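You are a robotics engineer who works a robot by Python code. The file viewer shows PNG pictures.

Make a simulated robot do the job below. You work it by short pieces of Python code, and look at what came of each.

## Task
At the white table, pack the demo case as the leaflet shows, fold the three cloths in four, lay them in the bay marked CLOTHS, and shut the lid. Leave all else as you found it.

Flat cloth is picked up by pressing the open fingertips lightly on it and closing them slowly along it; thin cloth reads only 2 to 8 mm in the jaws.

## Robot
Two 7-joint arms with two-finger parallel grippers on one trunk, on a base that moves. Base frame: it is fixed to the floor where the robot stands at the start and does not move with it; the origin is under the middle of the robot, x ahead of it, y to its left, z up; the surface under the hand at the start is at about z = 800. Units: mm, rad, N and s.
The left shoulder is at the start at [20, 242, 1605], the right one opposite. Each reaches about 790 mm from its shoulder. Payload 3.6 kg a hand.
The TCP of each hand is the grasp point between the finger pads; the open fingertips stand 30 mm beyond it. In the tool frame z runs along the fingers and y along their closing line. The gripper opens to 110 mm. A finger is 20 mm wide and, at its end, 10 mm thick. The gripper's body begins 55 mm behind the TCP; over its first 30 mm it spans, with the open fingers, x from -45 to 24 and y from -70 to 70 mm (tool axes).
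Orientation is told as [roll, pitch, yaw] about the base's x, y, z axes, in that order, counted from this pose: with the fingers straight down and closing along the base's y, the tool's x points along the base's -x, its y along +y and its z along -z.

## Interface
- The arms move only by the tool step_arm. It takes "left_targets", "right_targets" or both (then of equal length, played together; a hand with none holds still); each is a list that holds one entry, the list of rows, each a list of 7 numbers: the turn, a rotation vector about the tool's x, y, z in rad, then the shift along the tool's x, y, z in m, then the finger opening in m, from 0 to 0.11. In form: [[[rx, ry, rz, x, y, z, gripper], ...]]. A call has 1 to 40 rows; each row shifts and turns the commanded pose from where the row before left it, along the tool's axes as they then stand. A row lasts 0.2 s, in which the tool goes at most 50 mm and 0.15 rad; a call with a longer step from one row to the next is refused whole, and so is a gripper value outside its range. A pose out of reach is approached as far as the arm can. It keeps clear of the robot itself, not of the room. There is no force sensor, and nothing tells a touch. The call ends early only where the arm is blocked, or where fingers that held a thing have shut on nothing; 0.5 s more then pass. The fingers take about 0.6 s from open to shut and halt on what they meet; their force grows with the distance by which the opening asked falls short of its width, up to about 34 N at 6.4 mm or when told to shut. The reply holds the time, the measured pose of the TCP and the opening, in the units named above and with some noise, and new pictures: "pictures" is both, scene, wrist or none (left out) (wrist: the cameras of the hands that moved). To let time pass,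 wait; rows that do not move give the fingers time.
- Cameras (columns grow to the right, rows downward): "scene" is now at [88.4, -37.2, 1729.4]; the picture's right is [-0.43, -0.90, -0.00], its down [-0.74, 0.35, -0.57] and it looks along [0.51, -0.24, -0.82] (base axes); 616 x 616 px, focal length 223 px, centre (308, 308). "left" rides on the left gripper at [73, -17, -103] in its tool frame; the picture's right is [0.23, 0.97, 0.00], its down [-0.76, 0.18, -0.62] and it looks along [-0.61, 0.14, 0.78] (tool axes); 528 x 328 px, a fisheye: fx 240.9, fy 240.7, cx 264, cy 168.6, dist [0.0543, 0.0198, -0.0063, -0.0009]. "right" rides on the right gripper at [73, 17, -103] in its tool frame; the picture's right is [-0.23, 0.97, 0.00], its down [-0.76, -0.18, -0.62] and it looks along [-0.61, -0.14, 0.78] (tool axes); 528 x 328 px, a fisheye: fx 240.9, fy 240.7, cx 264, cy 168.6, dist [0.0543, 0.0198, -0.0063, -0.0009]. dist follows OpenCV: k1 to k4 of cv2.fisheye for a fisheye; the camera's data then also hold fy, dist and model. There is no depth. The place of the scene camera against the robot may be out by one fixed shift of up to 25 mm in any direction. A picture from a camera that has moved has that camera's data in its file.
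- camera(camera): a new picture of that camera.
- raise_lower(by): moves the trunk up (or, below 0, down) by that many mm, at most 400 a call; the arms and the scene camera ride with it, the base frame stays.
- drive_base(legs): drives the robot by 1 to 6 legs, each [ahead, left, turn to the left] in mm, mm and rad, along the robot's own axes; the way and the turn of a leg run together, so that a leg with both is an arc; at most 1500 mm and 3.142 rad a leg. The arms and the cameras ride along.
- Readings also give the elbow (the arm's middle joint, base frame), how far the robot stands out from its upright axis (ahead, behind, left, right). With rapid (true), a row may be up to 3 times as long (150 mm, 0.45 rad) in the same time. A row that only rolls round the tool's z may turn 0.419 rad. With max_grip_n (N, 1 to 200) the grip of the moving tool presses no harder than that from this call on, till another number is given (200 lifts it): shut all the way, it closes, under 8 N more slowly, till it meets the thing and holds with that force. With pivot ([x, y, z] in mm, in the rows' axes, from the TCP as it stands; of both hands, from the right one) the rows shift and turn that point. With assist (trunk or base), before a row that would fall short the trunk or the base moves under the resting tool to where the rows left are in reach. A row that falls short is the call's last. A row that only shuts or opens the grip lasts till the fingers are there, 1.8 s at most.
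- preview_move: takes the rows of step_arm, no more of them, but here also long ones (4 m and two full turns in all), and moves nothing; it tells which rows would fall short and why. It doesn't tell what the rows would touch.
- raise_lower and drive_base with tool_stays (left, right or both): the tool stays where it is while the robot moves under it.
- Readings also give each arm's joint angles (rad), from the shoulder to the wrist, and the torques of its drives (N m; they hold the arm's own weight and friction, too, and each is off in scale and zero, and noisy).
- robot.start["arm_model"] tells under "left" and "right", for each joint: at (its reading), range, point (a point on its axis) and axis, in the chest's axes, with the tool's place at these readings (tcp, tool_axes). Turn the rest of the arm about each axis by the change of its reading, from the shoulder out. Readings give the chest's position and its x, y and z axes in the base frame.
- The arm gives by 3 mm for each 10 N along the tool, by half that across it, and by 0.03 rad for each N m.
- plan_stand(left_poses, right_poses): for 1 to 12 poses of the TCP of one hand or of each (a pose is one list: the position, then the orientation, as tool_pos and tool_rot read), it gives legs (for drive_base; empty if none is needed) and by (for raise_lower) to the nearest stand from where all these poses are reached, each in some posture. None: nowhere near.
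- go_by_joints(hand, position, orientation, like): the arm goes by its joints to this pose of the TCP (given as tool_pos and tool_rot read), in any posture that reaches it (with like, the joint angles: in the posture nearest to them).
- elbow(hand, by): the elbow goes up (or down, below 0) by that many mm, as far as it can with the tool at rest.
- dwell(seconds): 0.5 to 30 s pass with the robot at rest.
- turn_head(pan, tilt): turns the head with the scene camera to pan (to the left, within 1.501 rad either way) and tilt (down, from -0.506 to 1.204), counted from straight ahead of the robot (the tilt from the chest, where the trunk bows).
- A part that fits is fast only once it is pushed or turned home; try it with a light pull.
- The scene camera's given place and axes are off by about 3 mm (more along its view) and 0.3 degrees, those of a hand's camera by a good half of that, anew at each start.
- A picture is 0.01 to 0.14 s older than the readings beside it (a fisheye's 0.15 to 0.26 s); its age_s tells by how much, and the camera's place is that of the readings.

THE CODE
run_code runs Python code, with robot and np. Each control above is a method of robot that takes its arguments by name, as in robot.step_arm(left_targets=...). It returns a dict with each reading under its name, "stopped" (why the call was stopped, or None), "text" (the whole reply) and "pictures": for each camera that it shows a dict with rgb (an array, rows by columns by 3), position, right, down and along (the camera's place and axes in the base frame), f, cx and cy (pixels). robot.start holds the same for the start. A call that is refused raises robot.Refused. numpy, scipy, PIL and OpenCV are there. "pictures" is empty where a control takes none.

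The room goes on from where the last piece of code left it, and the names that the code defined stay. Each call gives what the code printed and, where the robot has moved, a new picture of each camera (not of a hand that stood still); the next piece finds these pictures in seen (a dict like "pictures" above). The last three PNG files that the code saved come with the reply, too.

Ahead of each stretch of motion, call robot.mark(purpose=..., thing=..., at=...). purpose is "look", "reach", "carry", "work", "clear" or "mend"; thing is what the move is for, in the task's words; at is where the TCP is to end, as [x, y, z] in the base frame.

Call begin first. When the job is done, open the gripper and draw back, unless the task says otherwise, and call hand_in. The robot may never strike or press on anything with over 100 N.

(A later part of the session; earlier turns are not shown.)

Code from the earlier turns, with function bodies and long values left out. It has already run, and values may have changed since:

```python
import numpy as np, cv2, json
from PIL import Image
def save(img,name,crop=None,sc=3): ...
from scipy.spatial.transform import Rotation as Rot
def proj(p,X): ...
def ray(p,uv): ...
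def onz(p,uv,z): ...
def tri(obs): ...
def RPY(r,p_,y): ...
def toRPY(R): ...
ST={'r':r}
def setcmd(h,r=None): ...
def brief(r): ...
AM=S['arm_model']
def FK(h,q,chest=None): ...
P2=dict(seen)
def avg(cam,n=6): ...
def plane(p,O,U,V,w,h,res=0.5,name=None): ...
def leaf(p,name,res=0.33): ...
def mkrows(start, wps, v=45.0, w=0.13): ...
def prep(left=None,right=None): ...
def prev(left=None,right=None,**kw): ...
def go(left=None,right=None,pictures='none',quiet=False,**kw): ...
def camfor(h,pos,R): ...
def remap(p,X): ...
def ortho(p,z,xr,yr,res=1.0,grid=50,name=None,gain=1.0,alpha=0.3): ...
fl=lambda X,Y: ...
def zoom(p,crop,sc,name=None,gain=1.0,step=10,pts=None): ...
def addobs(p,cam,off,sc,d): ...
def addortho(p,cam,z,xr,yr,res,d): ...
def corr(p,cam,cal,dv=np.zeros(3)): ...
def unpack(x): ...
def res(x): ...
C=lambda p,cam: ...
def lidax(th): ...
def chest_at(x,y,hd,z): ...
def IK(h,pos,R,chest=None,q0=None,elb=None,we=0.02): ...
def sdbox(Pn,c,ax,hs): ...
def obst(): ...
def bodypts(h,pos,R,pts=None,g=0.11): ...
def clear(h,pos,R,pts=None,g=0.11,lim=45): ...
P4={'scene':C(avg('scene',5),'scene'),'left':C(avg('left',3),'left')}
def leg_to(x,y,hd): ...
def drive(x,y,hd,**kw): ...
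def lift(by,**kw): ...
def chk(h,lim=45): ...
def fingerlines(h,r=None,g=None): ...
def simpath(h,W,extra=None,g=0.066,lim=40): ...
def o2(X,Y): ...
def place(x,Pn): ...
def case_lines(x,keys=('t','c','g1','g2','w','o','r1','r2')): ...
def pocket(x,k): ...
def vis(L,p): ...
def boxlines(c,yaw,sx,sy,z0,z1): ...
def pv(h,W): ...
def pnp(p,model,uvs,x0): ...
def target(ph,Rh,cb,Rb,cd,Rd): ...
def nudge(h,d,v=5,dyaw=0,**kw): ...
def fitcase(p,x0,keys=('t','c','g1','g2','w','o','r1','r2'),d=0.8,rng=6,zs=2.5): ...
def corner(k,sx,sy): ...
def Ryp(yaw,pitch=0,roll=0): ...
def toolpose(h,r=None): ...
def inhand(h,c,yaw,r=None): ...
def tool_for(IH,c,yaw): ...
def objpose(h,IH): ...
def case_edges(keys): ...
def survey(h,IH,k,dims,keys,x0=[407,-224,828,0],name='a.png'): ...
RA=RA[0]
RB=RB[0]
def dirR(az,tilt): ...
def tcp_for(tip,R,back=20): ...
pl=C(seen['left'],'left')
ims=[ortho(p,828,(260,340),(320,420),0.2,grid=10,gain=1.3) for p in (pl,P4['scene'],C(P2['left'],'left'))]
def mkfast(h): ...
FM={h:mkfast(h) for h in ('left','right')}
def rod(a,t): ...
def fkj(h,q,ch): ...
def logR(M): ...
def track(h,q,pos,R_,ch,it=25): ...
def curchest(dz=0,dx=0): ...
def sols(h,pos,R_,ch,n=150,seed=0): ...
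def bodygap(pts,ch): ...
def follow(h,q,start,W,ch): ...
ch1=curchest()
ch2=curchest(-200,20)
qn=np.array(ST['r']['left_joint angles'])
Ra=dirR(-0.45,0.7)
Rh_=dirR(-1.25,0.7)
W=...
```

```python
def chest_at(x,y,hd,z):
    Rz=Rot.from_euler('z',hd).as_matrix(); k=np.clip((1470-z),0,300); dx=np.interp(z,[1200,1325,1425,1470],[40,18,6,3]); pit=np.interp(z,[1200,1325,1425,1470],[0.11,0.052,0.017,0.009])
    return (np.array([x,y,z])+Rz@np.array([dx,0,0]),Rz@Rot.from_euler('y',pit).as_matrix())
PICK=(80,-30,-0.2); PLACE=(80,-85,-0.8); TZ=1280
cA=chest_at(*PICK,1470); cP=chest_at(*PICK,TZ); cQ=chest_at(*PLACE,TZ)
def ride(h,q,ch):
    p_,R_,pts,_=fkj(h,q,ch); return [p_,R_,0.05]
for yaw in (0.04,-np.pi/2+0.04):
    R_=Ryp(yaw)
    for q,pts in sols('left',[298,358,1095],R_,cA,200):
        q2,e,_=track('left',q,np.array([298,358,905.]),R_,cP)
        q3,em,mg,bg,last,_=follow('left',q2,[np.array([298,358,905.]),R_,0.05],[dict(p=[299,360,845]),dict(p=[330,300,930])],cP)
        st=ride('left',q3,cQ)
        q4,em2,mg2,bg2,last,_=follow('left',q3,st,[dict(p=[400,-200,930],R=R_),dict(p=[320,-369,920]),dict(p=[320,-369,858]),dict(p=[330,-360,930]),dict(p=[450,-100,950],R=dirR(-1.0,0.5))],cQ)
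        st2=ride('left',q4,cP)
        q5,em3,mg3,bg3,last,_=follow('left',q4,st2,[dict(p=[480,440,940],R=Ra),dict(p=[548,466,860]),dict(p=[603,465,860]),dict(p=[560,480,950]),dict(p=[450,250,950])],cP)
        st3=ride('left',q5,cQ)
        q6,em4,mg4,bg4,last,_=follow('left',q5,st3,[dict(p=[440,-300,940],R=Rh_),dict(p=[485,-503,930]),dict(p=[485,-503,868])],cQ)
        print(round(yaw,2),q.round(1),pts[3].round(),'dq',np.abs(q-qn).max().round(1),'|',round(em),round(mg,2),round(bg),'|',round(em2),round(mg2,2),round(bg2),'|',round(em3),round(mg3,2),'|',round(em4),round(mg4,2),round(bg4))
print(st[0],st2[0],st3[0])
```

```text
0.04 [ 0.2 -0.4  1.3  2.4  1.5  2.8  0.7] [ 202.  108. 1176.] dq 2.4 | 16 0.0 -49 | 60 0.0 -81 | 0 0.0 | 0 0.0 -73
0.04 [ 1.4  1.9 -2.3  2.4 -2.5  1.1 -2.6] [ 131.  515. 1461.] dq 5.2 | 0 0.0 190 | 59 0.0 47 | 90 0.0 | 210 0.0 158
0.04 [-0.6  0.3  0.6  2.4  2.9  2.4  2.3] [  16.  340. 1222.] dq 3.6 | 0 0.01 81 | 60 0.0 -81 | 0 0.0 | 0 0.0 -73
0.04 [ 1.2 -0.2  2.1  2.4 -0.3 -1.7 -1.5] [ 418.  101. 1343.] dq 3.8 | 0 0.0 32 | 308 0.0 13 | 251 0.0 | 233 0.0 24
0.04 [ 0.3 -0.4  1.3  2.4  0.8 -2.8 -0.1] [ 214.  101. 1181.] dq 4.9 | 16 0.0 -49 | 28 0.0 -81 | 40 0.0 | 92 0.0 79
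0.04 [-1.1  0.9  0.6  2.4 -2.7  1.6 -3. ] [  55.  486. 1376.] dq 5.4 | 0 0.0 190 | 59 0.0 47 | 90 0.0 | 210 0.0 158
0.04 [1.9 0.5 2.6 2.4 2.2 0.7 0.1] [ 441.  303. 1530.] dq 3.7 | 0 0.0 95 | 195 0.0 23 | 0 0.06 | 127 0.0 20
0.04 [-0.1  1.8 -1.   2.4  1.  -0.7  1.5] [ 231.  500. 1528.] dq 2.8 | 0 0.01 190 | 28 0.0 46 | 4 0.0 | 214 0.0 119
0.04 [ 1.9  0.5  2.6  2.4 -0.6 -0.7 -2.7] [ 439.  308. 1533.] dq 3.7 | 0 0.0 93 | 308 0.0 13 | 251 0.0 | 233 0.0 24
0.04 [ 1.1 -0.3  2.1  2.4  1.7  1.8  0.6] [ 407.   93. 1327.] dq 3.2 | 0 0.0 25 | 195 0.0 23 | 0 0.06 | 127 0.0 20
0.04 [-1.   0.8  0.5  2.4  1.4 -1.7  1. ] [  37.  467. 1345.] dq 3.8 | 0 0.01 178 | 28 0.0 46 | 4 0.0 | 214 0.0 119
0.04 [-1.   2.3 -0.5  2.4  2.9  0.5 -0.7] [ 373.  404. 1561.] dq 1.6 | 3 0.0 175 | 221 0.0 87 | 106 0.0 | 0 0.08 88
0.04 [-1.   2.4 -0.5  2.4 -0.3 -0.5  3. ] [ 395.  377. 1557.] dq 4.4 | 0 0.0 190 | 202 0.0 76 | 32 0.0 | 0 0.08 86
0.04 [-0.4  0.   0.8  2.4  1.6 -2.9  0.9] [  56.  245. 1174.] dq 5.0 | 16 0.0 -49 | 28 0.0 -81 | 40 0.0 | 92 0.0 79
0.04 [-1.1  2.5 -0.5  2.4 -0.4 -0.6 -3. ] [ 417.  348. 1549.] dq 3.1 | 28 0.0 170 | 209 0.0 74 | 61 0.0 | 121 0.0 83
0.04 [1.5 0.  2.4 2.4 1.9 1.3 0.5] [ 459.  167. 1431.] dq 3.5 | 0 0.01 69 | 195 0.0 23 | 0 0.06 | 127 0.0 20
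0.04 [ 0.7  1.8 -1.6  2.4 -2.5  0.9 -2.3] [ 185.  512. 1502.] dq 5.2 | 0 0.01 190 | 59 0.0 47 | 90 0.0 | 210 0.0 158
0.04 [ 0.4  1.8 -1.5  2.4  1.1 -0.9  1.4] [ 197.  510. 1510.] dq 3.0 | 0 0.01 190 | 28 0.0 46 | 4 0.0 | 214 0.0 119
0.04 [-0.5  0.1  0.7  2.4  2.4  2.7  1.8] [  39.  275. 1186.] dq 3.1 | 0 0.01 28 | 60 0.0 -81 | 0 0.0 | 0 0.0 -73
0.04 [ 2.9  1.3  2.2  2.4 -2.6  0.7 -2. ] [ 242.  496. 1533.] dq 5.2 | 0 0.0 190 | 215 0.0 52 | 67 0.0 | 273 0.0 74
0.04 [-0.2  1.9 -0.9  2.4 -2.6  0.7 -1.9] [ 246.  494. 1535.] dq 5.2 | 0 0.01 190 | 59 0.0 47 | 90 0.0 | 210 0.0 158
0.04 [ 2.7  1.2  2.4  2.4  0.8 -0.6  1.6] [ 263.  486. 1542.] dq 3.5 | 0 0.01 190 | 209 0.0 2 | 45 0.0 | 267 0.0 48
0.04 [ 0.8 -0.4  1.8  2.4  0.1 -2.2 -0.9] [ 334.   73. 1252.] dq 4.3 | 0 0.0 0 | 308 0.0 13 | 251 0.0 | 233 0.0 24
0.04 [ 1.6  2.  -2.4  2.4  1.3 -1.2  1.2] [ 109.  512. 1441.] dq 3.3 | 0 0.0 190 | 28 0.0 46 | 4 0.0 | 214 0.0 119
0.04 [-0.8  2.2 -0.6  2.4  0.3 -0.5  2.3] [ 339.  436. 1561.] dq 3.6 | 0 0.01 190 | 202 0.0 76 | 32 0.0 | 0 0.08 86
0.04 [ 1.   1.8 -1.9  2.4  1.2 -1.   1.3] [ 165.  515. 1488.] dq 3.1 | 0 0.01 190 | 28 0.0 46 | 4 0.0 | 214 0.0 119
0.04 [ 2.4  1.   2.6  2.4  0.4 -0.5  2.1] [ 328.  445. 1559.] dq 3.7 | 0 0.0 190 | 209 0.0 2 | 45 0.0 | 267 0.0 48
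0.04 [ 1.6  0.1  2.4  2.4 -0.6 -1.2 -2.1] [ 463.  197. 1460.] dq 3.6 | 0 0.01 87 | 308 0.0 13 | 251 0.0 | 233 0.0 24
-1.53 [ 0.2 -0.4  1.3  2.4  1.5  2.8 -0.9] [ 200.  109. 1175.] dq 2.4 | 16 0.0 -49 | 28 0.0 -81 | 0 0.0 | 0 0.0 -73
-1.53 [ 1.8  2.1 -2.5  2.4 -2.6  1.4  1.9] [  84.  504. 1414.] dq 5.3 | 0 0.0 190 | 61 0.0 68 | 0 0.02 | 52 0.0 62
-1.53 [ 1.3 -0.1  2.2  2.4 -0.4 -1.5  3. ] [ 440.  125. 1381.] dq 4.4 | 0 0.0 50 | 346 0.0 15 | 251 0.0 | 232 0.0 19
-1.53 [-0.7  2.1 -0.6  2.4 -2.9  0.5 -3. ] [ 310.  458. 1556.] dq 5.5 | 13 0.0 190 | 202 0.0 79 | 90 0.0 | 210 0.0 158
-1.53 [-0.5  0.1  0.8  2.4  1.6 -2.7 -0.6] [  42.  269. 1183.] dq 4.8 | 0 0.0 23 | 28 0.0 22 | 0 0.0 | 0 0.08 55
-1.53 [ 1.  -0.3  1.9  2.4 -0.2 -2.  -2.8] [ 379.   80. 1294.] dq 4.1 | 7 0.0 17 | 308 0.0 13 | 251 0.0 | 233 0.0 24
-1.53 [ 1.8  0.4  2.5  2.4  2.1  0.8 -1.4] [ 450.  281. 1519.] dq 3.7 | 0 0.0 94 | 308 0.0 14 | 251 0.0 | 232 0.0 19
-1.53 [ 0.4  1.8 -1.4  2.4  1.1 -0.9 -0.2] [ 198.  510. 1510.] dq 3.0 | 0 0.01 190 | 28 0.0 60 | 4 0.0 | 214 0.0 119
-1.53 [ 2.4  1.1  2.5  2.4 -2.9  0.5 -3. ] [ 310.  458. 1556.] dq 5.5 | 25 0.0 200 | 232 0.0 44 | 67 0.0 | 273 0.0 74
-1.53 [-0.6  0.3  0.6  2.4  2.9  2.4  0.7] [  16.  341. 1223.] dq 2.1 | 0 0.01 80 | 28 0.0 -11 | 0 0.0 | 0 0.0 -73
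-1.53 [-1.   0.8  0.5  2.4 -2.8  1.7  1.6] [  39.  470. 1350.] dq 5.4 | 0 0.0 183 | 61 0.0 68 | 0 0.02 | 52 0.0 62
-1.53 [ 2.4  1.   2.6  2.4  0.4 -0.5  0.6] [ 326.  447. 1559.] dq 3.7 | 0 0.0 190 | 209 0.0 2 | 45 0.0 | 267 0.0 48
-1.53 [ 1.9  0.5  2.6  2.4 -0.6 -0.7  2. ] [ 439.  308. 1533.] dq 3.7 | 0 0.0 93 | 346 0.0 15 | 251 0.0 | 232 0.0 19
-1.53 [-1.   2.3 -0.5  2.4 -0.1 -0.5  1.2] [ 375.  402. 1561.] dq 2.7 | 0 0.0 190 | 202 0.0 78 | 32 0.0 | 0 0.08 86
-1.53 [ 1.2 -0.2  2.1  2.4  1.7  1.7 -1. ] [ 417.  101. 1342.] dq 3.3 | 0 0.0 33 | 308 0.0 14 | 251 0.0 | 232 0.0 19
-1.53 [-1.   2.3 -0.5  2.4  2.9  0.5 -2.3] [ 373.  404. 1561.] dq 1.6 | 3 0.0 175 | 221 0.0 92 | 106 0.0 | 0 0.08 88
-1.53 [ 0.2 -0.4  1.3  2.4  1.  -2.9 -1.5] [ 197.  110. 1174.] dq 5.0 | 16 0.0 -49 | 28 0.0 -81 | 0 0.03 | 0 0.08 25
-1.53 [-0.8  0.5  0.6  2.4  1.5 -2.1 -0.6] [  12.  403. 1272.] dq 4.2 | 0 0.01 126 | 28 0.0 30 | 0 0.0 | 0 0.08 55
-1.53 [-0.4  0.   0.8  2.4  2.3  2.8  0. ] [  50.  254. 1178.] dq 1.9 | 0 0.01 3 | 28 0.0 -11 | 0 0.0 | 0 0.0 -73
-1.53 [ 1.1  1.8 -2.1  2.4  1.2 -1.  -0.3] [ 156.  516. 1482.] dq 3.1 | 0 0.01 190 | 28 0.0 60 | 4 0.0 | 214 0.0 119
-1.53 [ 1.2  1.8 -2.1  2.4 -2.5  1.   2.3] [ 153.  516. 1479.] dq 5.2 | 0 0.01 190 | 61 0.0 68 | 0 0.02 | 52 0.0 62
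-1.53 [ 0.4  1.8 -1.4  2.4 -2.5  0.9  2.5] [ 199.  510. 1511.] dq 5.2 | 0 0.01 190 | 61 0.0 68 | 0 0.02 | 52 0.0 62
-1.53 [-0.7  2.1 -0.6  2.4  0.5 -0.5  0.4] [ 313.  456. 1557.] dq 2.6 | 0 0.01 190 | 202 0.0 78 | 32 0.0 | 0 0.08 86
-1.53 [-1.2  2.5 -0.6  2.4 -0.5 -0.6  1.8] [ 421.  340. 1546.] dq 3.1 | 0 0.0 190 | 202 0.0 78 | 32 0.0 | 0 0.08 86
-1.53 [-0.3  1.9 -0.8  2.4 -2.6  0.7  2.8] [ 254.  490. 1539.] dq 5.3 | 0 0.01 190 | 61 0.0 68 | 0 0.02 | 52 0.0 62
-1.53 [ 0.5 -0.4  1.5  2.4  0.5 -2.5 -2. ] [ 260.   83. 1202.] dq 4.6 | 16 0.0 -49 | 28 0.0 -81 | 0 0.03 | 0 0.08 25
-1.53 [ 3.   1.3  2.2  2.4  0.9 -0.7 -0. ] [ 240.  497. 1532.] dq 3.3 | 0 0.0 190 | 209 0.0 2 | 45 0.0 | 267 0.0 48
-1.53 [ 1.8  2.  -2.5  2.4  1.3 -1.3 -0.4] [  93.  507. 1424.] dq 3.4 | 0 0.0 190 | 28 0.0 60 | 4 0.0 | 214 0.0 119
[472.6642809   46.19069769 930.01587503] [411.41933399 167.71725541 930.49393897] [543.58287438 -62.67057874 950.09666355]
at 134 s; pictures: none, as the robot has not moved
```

```python
def jpath(h,q0,q1,ch,n=14,lim=60):
    for t in np.linspace(0,1,n):
        q=q0+(q1-q0)*t; p_,R_,pts,_=fkj(h,q,ch); print(p_.round(),R_[:,2].round(1),pts[3].round(),round(bodygap(pts,ch)),clear(h,p_,R_,pts,0.06,lim)[:2])
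for tgt in ([310,355,1040],):
    for q0 in ([-0.6,0.7,0.2,2.2,1.3,-1.6,1.1],[0.0,1.3,-0.8,2.2,1.1,-1.0,1.4]):
        q1,e,pts=track('left',np.array(q0),np.array(tgt,float),Ryp(0.04),cA,60); print(q1.round(2),e)
        jpath('left',qn,q1,cA,10)
```

```text
[-0.86  0.77  0.33  2.2   1.24 -1.64  0.96] 0.0006466305173641555
[ 271.  151. 1013.] [ 0.1  0.2 -1. ] [ 212.  403. 1237.] -2 []
[ 359.  124. 1033.] [ 0.5 -0.  -0.9] [ 193.  407. 1236.] 16 []
[ 425.  107. 1081.] [ 0.8 -0.2 -0.6] [ 174.  412. 1238.] 37 []
[ 457.   95. 1136.] [ 0.9 -0.4 -0.3] [ 154.  417. 1241.] 60 []
[ 457.   83. 1174.] [ 0.8 -0.6 -0.1] [ 135.  423. 1247.] 86 []
[ 434.   78. 1179.] [ 0.7 -0.7 -0.1] [ 117.  428. 1255.] 114 []
[ 401.   91. 1148.] [ 0.5 -0.8 -0.3] [  98.  434. 1265.] 143 []
[ 369.  140. 1097.] [ 0.3 -0.8 -0.6] [  81.  440. 1278.] 174 []
[ 339.  231. 1051.] [ 0.1 -0.5 -0.9] [  64.  446. 1292.] 185 []
[ 310.  355. 1040.] [-0. -0. -1.] [  49.  451. 1309.] 186 []
[-0.22  1.64 -0.89  2.2   0.96 -0.82  1.45] 0.02786180963719154
[ 271.  151. 1013.] [ 0.1  0.2 -1. ] [ 212.  403. 1237.] -2 []
[ 346.  162. 1024.] [ 0.5  0.1 -0.9] [ 210.  424. 1256.] 25 []
[ 401.  161. 1055.] [ 0.7 -0.1 -0.7] [ 208.  444. 1278.] 52 []
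[ 425.  148. 1091.] [ 0.8 -0.3 -0.5] [ 208.  461. 1302.] 80 []
[ 420.  130. 1116.] [ 0.8 -0.5 -0.4] [ 209.  475. 1327.] 109 []
[ 390.  121. 1118.] [ 0.6 -0.7 -0.4] [ 211.  487. 1353.] 136 []
[ 350.  135. 1099.] [ 0.3 -0.8 -0.5] [ 214.  496. 1380.] 163 []
[ 315.  181. 1067.] [ 0.1 -0.7 -0.7] [ 218.  502. 1408.] 189 []
[ 299.  259. 1042.] [-0.  -0.4 -0.9] [ 223.  506. 1436.] 214 []
[ 310.  355. 1040.] [-0. -0. -1.] [ 230.  506. 1464.] 237 []
at 134 s; pictures: none, as the robot has not moved
```

```python
import inspect
p=avg('scene',4)
zoom(p,(0,0,616,616),1.6,'a.png',step=50)
import dis
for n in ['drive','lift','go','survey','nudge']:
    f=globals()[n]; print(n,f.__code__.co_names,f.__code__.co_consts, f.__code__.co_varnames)
print(RA,RB)
```

```text
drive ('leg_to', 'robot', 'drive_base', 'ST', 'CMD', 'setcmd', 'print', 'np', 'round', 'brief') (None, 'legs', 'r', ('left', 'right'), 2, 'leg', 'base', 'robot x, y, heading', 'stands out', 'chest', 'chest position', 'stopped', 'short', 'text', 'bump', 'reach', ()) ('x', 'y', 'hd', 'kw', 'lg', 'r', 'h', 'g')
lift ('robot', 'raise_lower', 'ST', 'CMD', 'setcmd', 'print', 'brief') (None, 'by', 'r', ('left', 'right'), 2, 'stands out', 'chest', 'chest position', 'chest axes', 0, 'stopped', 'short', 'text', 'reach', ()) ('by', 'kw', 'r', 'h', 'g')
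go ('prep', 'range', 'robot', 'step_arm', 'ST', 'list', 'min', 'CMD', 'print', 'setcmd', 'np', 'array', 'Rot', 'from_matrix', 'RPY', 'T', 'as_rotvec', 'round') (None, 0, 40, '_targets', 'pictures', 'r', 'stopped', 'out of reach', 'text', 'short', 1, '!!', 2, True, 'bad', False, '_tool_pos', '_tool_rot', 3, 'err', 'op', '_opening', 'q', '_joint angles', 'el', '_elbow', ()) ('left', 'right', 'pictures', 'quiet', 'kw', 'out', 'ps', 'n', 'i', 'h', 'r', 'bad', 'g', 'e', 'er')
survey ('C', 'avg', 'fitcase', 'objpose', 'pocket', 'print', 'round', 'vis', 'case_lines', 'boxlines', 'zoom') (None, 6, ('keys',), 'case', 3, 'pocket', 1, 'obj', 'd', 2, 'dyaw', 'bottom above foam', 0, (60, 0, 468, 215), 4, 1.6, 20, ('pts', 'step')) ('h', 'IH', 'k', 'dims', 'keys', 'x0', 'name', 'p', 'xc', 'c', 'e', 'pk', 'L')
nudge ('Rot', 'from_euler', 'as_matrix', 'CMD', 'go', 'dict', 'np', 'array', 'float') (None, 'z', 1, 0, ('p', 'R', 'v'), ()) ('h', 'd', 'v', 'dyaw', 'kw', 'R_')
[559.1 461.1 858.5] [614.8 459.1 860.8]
at 134 s; pictures: a.png
```

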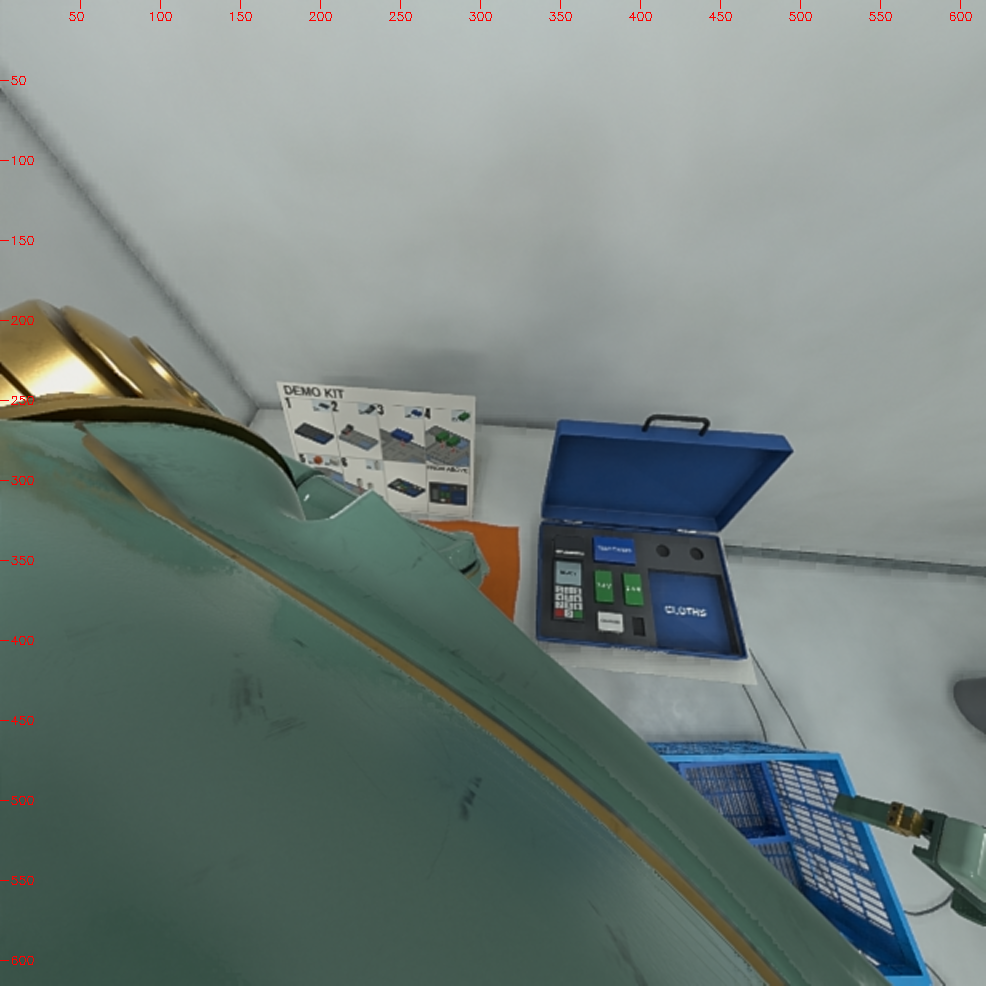

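```python
robot.mark(purpose='reach',thing='orange box',at=[299,360,835])
drive(*PICK)
r=ST['r']
ch=curchest() if 'curchest' in globals() else None
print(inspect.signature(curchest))
q0=np.array(r['left_joint angles'])
S=sols('left',np.array([310,355,1040.]),Ryp(0.04),ch)
print(len(S))
for like in ([-0.86,0.77,0.33,2.2,1.24,-1.64,0.96],[-0.22,1.64,-0.89,2.2,0.96,-0.82,1.45]):
    print(jpath('left',q0,np.array(like),ch))
```

```text
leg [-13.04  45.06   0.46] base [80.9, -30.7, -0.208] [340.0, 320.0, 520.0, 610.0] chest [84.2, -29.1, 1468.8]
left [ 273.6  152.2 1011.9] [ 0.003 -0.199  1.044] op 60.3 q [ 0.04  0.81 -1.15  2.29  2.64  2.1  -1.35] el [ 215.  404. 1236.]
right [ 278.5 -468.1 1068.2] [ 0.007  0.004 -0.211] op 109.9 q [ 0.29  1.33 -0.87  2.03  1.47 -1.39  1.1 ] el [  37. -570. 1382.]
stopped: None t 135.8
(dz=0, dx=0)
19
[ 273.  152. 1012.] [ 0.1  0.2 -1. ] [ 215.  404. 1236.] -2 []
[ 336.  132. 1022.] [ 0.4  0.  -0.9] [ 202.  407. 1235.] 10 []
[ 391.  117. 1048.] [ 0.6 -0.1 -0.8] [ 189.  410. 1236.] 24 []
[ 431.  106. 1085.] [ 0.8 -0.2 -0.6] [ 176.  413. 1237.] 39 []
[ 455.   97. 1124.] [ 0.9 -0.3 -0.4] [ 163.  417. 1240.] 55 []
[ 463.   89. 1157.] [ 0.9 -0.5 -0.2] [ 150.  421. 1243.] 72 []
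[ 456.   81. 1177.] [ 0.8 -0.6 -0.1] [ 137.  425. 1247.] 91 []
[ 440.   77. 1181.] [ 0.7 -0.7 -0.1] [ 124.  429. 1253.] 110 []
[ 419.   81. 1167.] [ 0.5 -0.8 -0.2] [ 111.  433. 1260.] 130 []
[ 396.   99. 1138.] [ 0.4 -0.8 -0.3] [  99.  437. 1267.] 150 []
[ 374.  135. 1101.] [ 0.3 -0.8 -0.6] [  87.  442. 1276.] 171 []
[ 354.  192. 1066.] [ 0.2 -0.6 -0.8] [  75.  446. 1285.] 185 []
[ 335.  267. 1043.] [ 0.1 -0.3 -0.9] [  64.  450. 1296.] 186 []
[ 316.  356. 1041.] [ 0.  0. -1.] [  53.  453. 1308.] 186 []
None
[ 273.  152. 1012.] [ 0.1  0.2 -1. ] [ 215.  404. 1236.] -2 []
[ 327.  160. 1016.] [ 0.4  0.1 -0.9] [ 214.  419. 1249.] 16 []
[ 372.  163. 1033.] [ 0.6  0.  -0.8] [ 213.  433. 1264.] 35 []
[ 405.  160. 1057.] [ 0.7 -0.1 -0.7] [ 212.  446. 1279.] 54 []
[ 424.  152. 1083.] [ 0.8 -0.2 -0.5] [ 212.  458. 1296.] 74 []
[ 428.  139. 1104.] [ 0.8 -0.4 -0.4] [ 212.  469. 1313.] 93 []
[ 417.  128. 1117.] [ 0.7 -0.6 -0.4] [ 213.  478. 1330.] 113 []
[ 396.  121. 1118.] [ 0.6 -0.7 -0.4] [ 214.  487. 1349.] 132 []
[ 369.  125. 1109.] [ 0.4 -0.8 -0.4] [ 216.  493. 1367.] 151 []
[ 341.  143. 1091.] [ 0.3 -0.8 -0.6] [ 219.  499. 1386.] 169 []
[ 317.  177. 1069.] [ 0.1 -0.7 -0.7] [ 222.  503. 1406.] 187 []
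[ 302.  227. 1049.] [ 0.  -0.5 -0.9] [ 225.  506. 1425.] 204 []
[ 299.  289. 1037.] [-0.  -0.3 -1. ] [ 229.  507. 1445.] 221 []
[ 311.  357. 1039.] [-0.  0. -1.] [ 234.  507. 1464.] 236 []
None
at 136 s; pictures: scene, right, left
```

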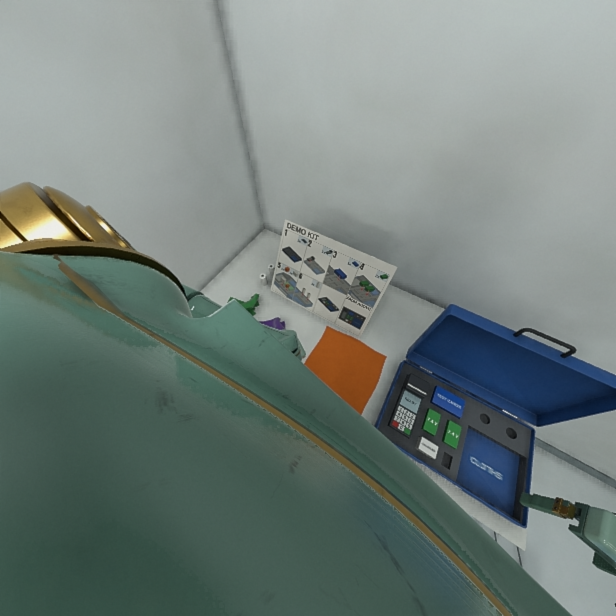

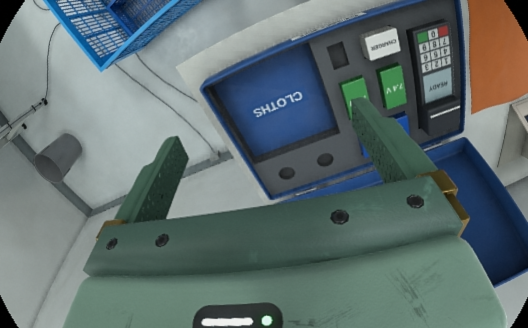

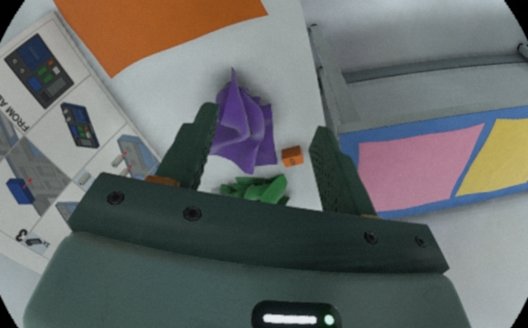

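```python
try:
    r=robot.go_by_joints(hand='left',position=[305,355,1030],orientation=[0,0,0.04],like=[-0.22,1.64,-0.89,2.2,0.96,-0.82,1.45])
    ST['r']=r; setcmd('left'); brief(r); print(r['text'][:300])
except robot.Refused as e:
    print('refused',e)
```

```text
left [ 305.5  355.1 1029.9] [0.004 0.    0.039] op 60.3 q [-0.21  1.61 -0.92  2.19  0.91 -0.82  1.48] el [ 231.  507. 1455.]
right [ 278.8 -467.3 1068.6] [ 0.005  0.004 -0.211] op 109.9 q [ 0.29  1.33 -0.87  2.03  1.47 -1.39  1.1 ] el [  37. -570. 1382.]
stopped: None t 139.5
time_s: 139.5
left_tool_pos: [305.5, 355.1, 1029.9]
left_tool_rot: [0.004, 0.0, 0.039]
left_opening: 60.3
left_joint angles: [-0.208, 1.611, -0.925, 2.189, 0.911, -0.82, 1.485]
left_joint torques: [3.5, 10.78, 2.71, 3.38, -0.02, -0.27, -0.03]
left_elbow: [231.0, 507.1, 1455.0]
right_tool_pos: [278.8
at 139 s; pictures: scene, left
```

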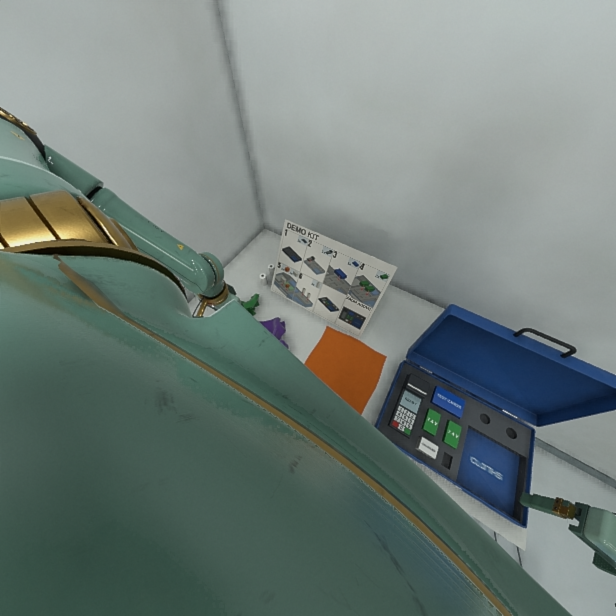

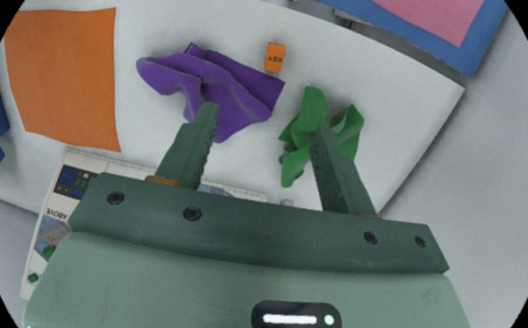

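```python
pO1=C(avg('left',6),'left')
zoom(pO1,(240,20,320,100),10,'a.png',gain=1.2,step=10)
ortho(pO1,828,(250,370),(300,420),res=0.2,grid=10,name='b.png')
```

```text
at 139 s; pictures: a.png, b.png
```

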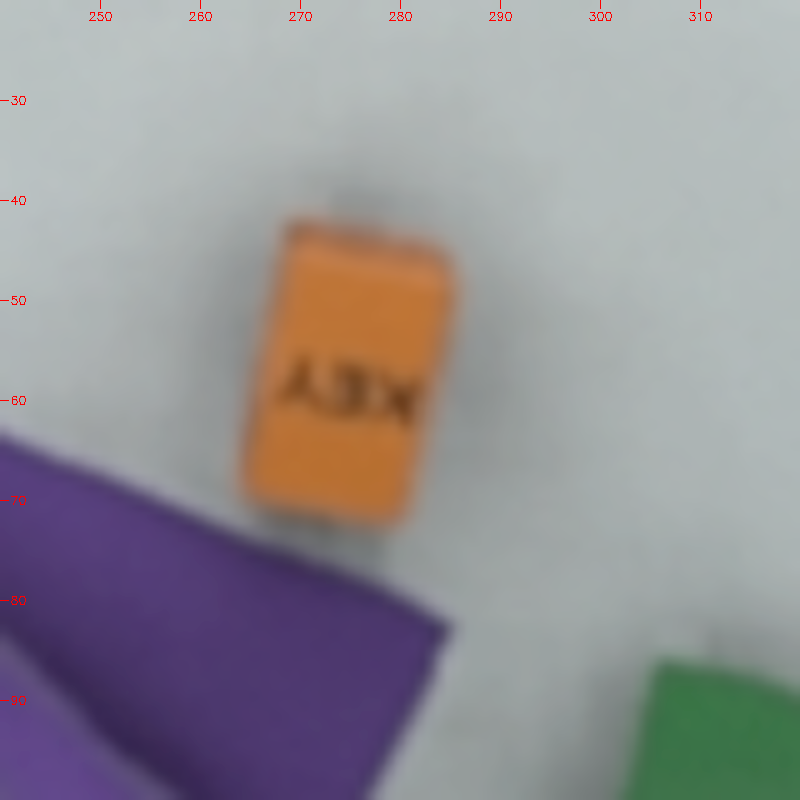

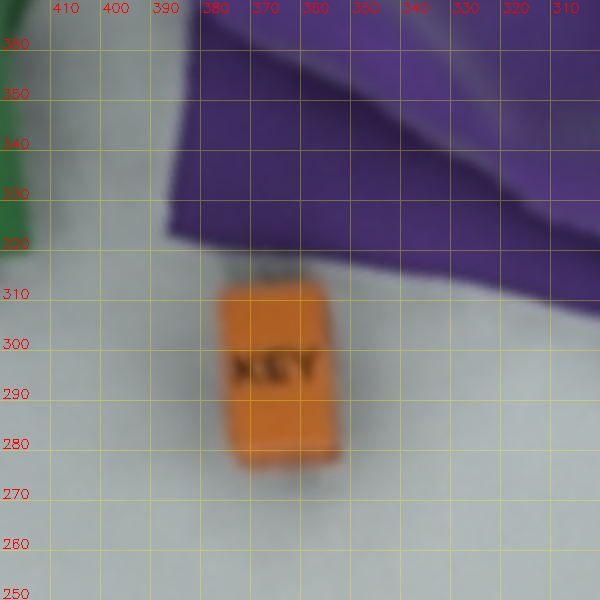

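```python
lift(-135,tool_stays='right')
pO2=C(avg('left',6),'left')
ortho(pO2,828,(250,370),(300,420),res=0.2,grid=10,name='b.png')
zoom(pO2,(200,0,340,140),6,'a.png',gain=1.2,step=10)
```

```text
[340.0, 320.0, 620.0, 620.0] chest [98.3, -31.2, 1333.5] [0.9778, -0.2037, -0.0485]
left [305.2 355.  895.7] [0.004 0.    0.039] op 60.3 q [-0.22  1.64 -0.93  2.21  0.83 -0.78  1.55] el [ 247.  504. 1327.]
right [ 279.1 -467.8 1069.4] [ 0.007  0.002 -0.215] op 109.9 q [ 0.46  1.63 -0.73  2.31  1.86 -1.55  1.19] el [  25. -582. 1340.]
stopped: None t 142.1
at 142 s; pictures: scene, left, b.png, a.png
```

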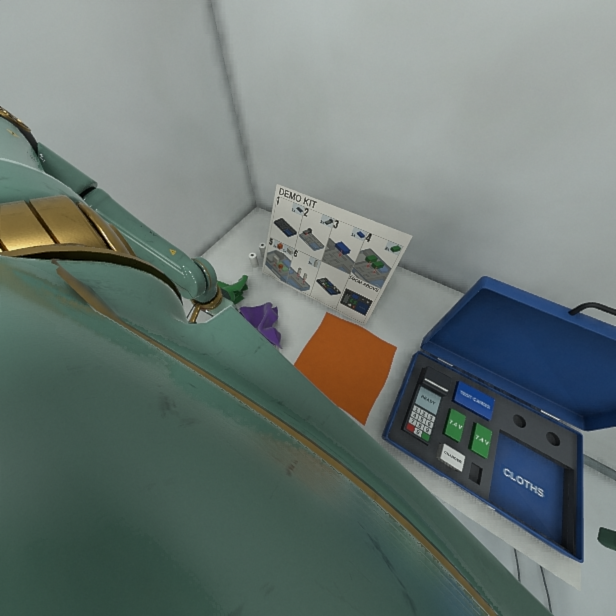

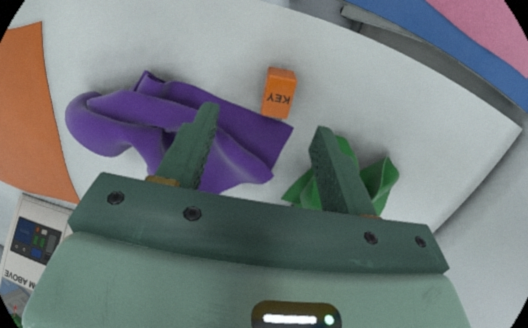

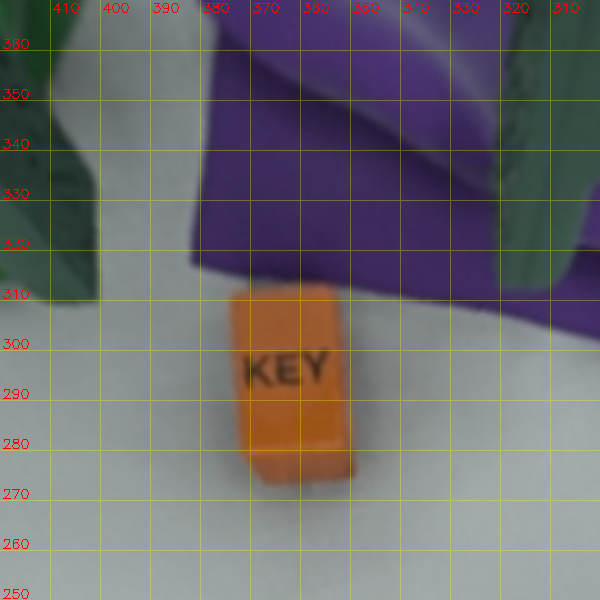

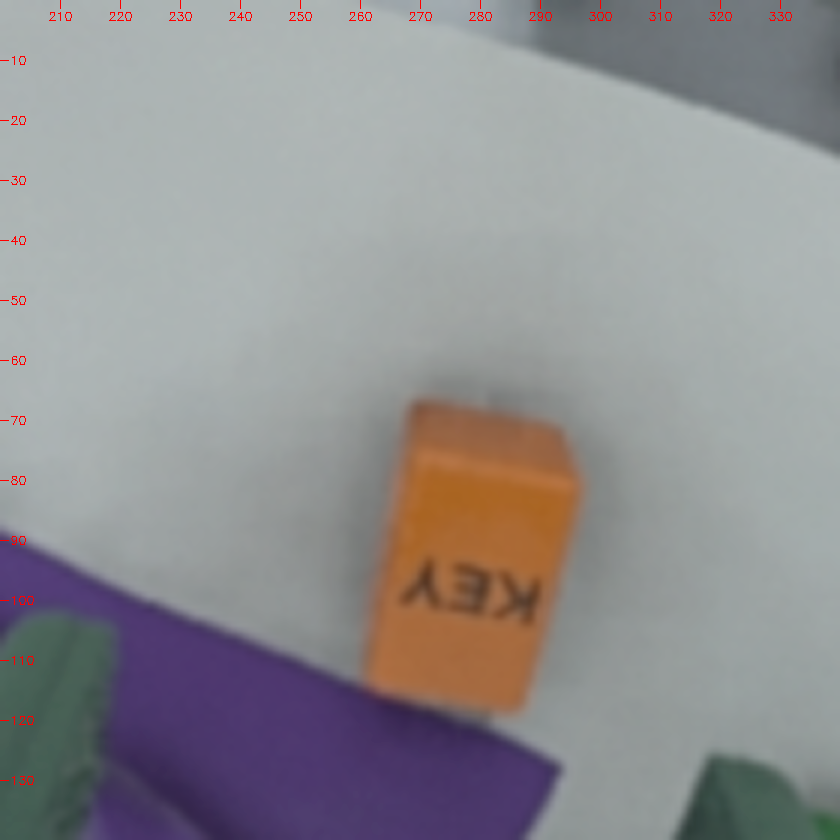

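```python
top=[(269,75.5),(296.8,80),(287,119),(260.5,115)]
bot=[(268.7,66.5),(293.5,71)]
for z in (797,800,803): print(z,[onz(pO2,u,z).round(1) for u in bot])
for z in (824,826,828,830):
    T=np.array([onz(pO2,u,z) for u in top]); print(z,T.round(1).tolist(),T.mean(0).round(1))
top1=[(268.3,44.7),(285.8,47.5),(280.3,72.7),(264,70)]
for a,b in zip(top1,top): print(tri([(pO1,a),(pO2,b)]))
xc=[407,-225,829,-0.006]
for k in ('w','o','g2','r1','r2'):
    print(k,pocket(xc,k))
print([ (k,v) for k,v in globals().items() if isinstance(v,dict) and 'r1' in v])
```

```text
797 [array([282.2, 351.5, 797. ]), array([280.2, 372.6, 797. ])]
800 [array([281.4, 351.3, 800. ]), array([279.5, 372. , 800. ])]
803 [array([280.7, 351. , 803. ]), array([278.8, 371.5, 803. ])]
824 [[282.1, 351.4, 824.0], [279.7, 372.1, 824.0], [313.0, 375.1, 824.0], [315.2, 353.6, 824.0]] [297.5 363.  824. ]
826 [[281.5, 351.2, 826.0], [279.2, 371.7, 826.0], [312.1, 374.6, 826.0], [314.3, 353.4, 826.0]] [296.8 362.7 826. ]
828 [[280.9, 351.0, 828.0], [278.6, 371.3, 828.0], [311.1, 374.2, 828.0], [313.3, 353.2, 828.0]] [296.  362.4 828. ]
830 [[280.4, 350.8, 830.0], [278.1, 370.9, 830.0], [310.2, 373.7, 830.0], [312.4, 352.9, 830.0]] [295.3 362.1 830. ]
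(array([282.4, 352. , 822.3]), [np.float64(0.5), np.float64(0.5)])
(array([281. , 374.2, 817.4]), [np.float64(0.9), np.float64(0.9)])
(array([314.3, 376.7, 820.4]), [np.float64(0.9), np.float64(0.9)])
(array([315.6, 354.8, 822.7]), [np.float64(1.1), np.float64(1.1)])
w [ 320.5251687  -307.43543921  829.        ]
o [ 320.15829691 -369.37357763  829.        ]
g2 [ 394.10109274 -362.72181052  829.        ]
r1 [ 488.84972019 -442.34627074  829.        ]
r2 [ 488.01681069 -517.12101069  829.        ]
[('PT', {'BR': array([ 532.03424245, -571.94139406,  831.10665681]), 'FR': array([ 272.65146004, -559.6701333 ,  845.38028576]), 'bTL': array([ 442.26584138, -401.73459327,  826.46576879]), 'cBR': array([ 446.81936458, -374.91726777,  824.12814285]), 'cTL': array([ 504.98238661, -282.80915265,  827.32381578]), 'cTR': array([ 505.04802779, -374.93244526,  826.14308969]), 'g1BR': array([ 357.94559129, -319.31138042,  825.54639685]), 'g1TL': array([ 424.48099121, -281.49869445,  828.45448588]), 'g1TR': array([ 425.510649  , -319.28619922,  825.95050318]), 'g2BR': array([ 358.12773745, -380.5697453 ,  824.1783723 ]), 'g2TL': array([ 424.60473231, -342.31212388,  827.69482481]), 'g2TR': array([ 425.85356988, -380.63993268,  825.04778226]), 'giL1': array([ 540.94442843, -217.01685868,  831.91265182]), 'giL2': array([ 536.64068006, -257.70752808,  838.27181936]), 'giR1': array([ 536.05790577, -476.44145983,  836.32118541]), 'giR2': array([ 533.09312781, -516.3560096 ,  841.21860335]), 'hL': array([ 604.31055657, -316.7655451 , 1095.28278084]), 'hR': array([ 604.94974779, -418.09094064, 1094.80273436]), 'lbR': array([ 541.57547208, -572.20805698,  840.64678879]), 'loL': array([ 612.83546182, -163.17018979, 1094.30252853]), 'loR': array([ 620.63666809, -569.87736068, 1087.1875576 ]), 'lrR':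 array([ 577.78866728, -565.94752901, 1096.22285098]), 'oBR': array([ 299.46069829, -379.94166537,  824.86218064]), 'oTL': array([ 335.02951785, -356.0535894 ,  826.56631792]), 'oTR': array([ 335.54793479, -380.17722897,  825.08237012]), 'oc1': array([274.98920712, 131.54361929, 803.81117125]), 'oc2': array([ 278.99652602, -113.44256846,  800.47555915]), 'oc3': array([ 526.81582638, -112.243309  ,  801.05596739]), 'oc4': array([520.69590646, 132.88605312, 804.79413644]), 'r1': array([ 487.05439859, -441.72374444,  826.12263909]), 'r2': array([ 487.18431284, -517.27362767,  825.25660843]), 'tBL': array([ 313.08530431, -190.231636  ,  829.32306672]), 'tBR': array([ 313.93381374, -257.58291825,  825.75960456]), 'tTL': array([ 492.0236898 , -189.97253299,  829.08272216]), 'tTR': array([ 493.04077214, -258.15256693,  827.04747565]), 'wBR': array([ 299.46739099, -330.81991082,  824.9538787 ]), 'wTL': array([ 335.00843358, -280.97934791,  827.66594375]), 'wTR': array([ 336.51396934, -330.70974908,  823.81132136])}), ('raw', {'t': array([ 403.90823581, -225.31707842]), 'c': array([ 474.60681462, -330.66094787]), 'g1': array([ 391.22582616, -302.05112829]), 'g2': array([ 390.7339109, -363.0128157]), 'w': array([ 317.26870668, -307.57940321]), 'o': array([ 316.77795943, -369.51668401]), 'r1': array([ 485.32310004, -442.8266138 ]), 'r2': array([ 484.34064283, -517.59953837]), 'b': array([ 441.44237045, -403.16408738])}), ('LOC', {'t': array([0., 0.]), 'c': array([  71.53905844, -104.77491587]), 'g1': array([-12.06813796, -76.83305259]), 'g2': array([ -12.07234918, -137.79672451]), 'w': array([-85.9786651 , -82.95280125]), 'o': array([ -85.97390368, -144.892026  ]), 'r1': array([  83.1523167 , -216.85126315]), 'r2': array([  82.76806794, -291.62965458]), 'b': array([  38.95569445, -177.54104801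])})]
at 142 s; pictures: none, as the robot has not moved
```

```python
robot.mark(purpose='reach',thing='orange box',at=[296.8,362.7,844])
RO=Ryp(0.08)
W=[dict(p=[296.8,362.7,868],R=RO,g=0.04,v=25),dict(p=[296.8,362.7,844],R=RO,g=0.04,v=15)]
print(pv('left',W))
go(left=W,max_grip_n=12)
pO3=C(avg('left',6),'left')
L=boxlines(np.array([296.8,362.7]),0.08,33,21,800,826)
zoom(pO3,(170,60,370,230),5,'a.png',gain=1.2,step=10)
ortho(pO3,826,(250,370),(300,420),res=0.2,grid=10,name='b.png')
```

```text
(4, 'every row is in reach')
left [296.2 362.8 842.9] [-0.005  0.     0.078] err [-0.6  0.1 -1.1] [-0.005 -0.    -0.002] op 42.3 q [-0.23  1.48 -0.96  2.04  0.77 -0.74  1.51] el [ 231.  503. 1278.]
at 143 s; pictures: scene, left, a.png, b.png
```

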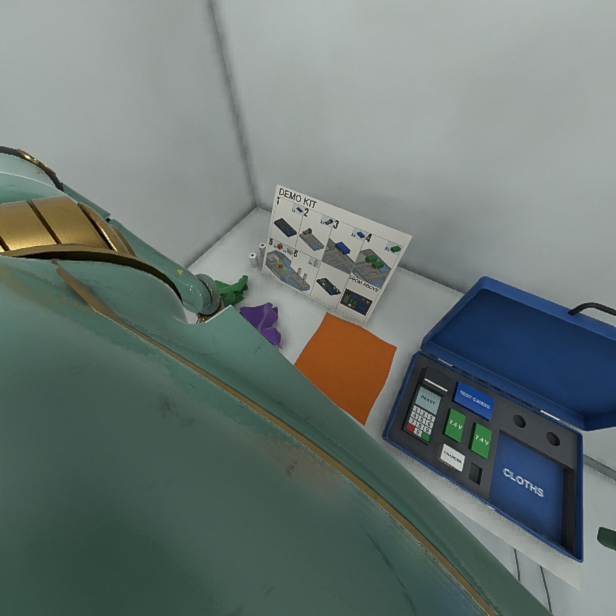

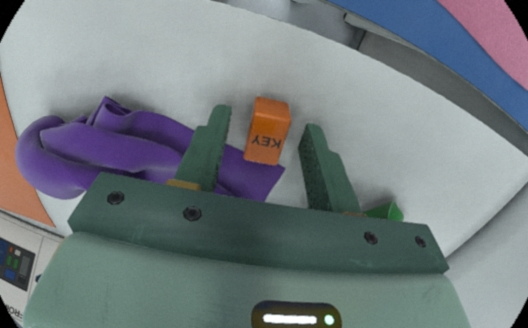

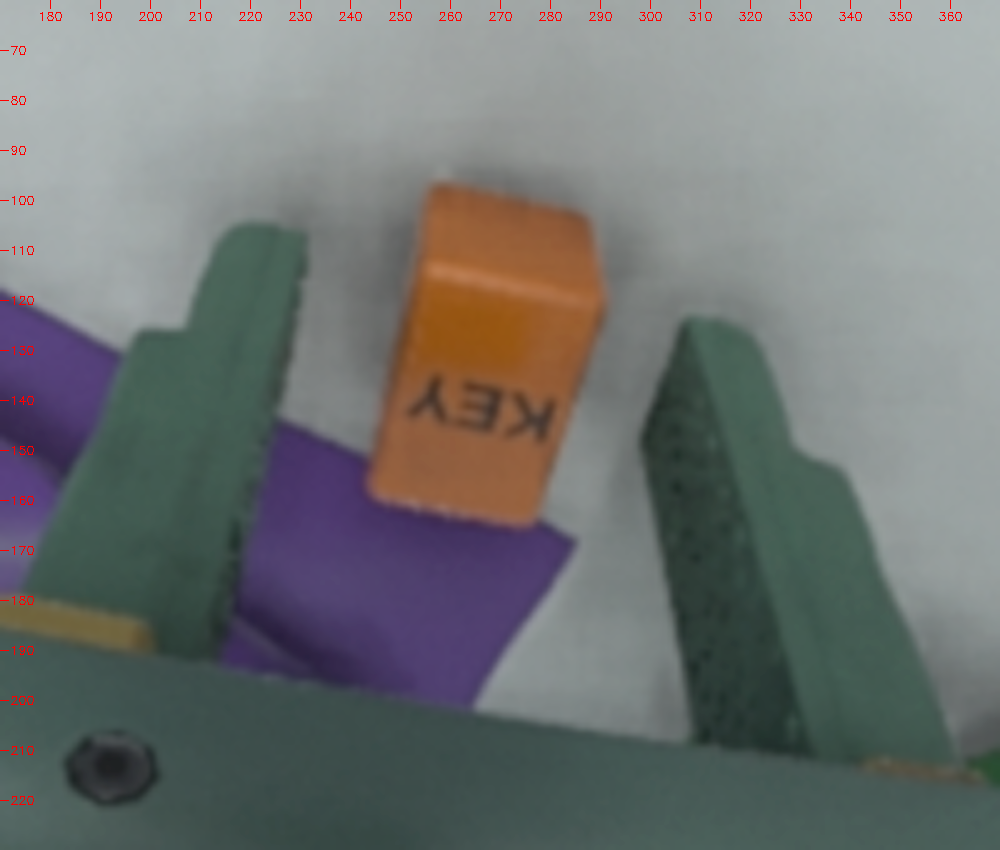

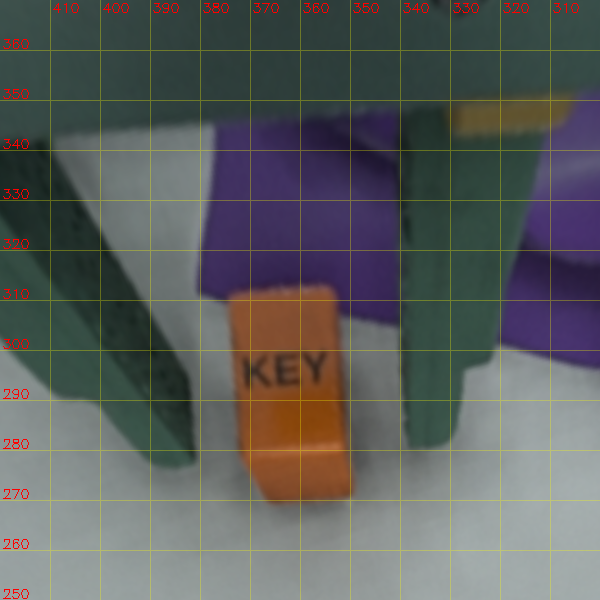

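```python
top3=[(254.5,112.5),(291,119.5),(277.5,165.5),(243.3,159.5)]
for a,b in zip(top,top3): print(tri([(pO2,a),(pO3,b)]))
print(tri([(pO2,bot[0]),(pO3,(255.5,96))]),tri([(pO2,bot[1]),(pO3,(287.3,102.5))]))
go(left=[dict(g=0.0,n=1)],max_grip_n=12)
pO4=C(avg('left',6),'left')
zoom(pO4,(170,60,370,230),5,'a.png',gain=1.2,step=10)
ortho(pO4,826,(250,370),(300,420),res=0.2,grid=10,name='b.png')
```

```text
(array([283.6, 351.8, 818.7]), [np.float64(0.1), np.float64(0.1)])
(array([280.9, 373.1, 819.6]), [np.float64(0.1), np.float64(0.1)])
(array([314. , 375.9, 821.8]), [np.float64(0.3), np.float64(0.3)])
(array([316.6, 353.8, 821.1]), [np.float64(0.0), np.float64(0.0)])
(array([282.4, 351.3, 796.2]), [np.float64(0.3), np.float64(0.3)]) (array([280.8, 372.8, 794.7]), [np.float64(0.2), np.float64(0.2)])
left [296.6 363.  843.1] [-0.007  0.     0.079] err [-0.2  0.3 -0.9] [-0.007 -0.001 -0.001] op 21.4 q [-0.23  1.48 -0.96  2.04  0.77 -0.74  1.51] el [ 232.  503. 1279.]
at 145 s; pictures: scene, left, a.png, b.png
```

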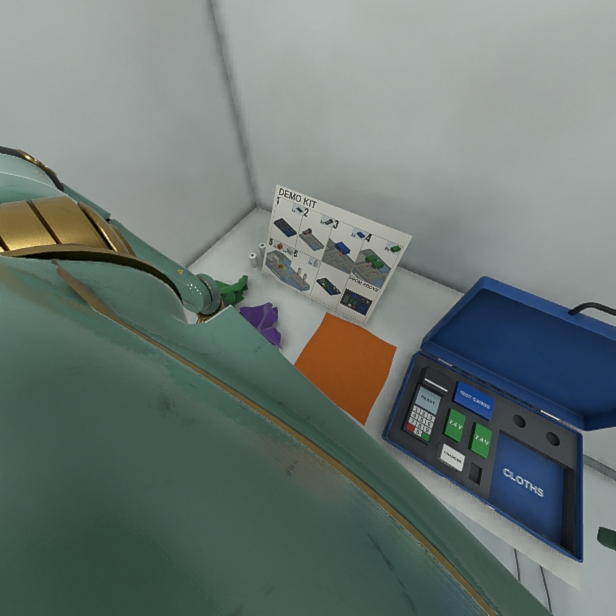

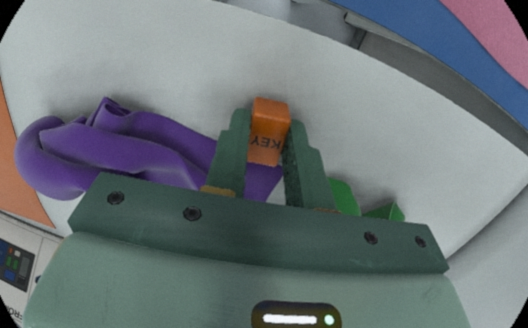

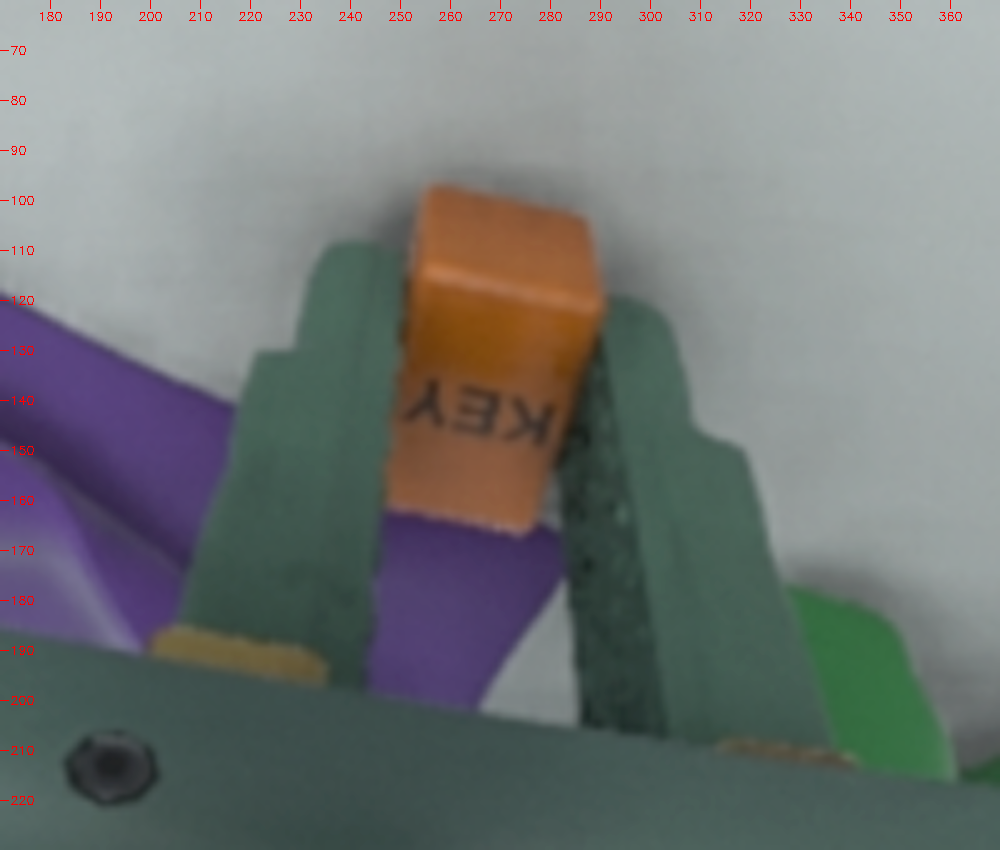

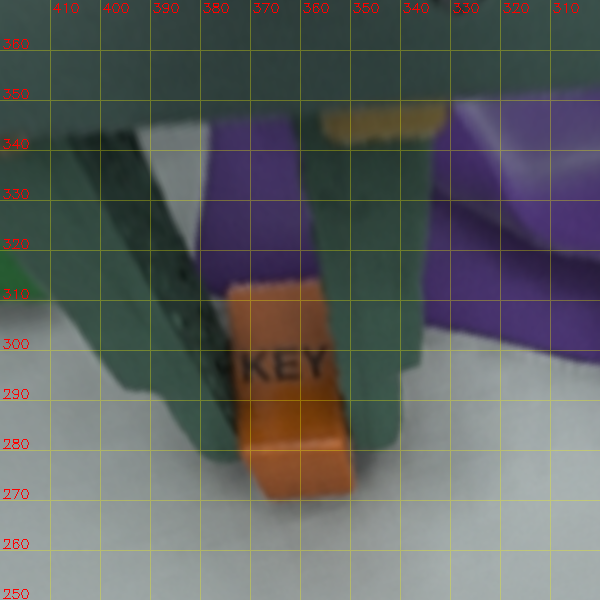

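```python
IHo=inhand('left',np.array([298.3,363.4,823]),0.08)
print(IHo)
robot.mark(purpose='carry',thing='orange box',at=[319,-369,862])
W=[dict(p=[296.8,362.7,885],R=RO,v=25),dict(p=[310,300,960],R=Ryp(0.3),v=40)]
print(pv('left',W))
go(left=W)
drive(*PLACE)
print(ST['r']['left_opening'])
```

```text
(array([-1.72626505,  0.40528447, 20.09765542]), array([[-0.9999995 ,  0.001     ,  0.        ],
       [ 0.00099998,  0.999975  , -0.00699994],
       [-0.000007  , -0.00699994, -0.9999755 ]]))
(5, 'every row is in reach')
left [309.4 300.4 959.6] [-0.002 -0.002  0.304] err [-0.6  0.4 -0.4] [-0.001 -0.003  0.004] op 21.4 q [-0.14  1.71 -0.85  2.48  0.97 -1.03  1.97] el [ 253.  502. 1350.]
leg [ 25.81 -48.69  -0.59] base [81.0, -82.2, -0.8] [340.0, 290.0, 620.0, 620.0] chest [93.2, -93.7, 1333.4]
left [453.   62.9 959.3] [-0.004  0.    -0.29 ] op 21.4 q [-0.14  1.71 -0.85  2.48  0.98 -1.03  1.97] el [ 519.  262. 1349.]
right [  -0.5 -557.2 1068.4] [ 0.007  0.003 -0.806] op 109.9 q [ 0.46  1.62 -0.73  2.3   1.86 -1.55  1.19] el [-275. -511. 1339.]
stopped: None t 148.7
21.4
at 149 s; pictures: scene, right, left
```

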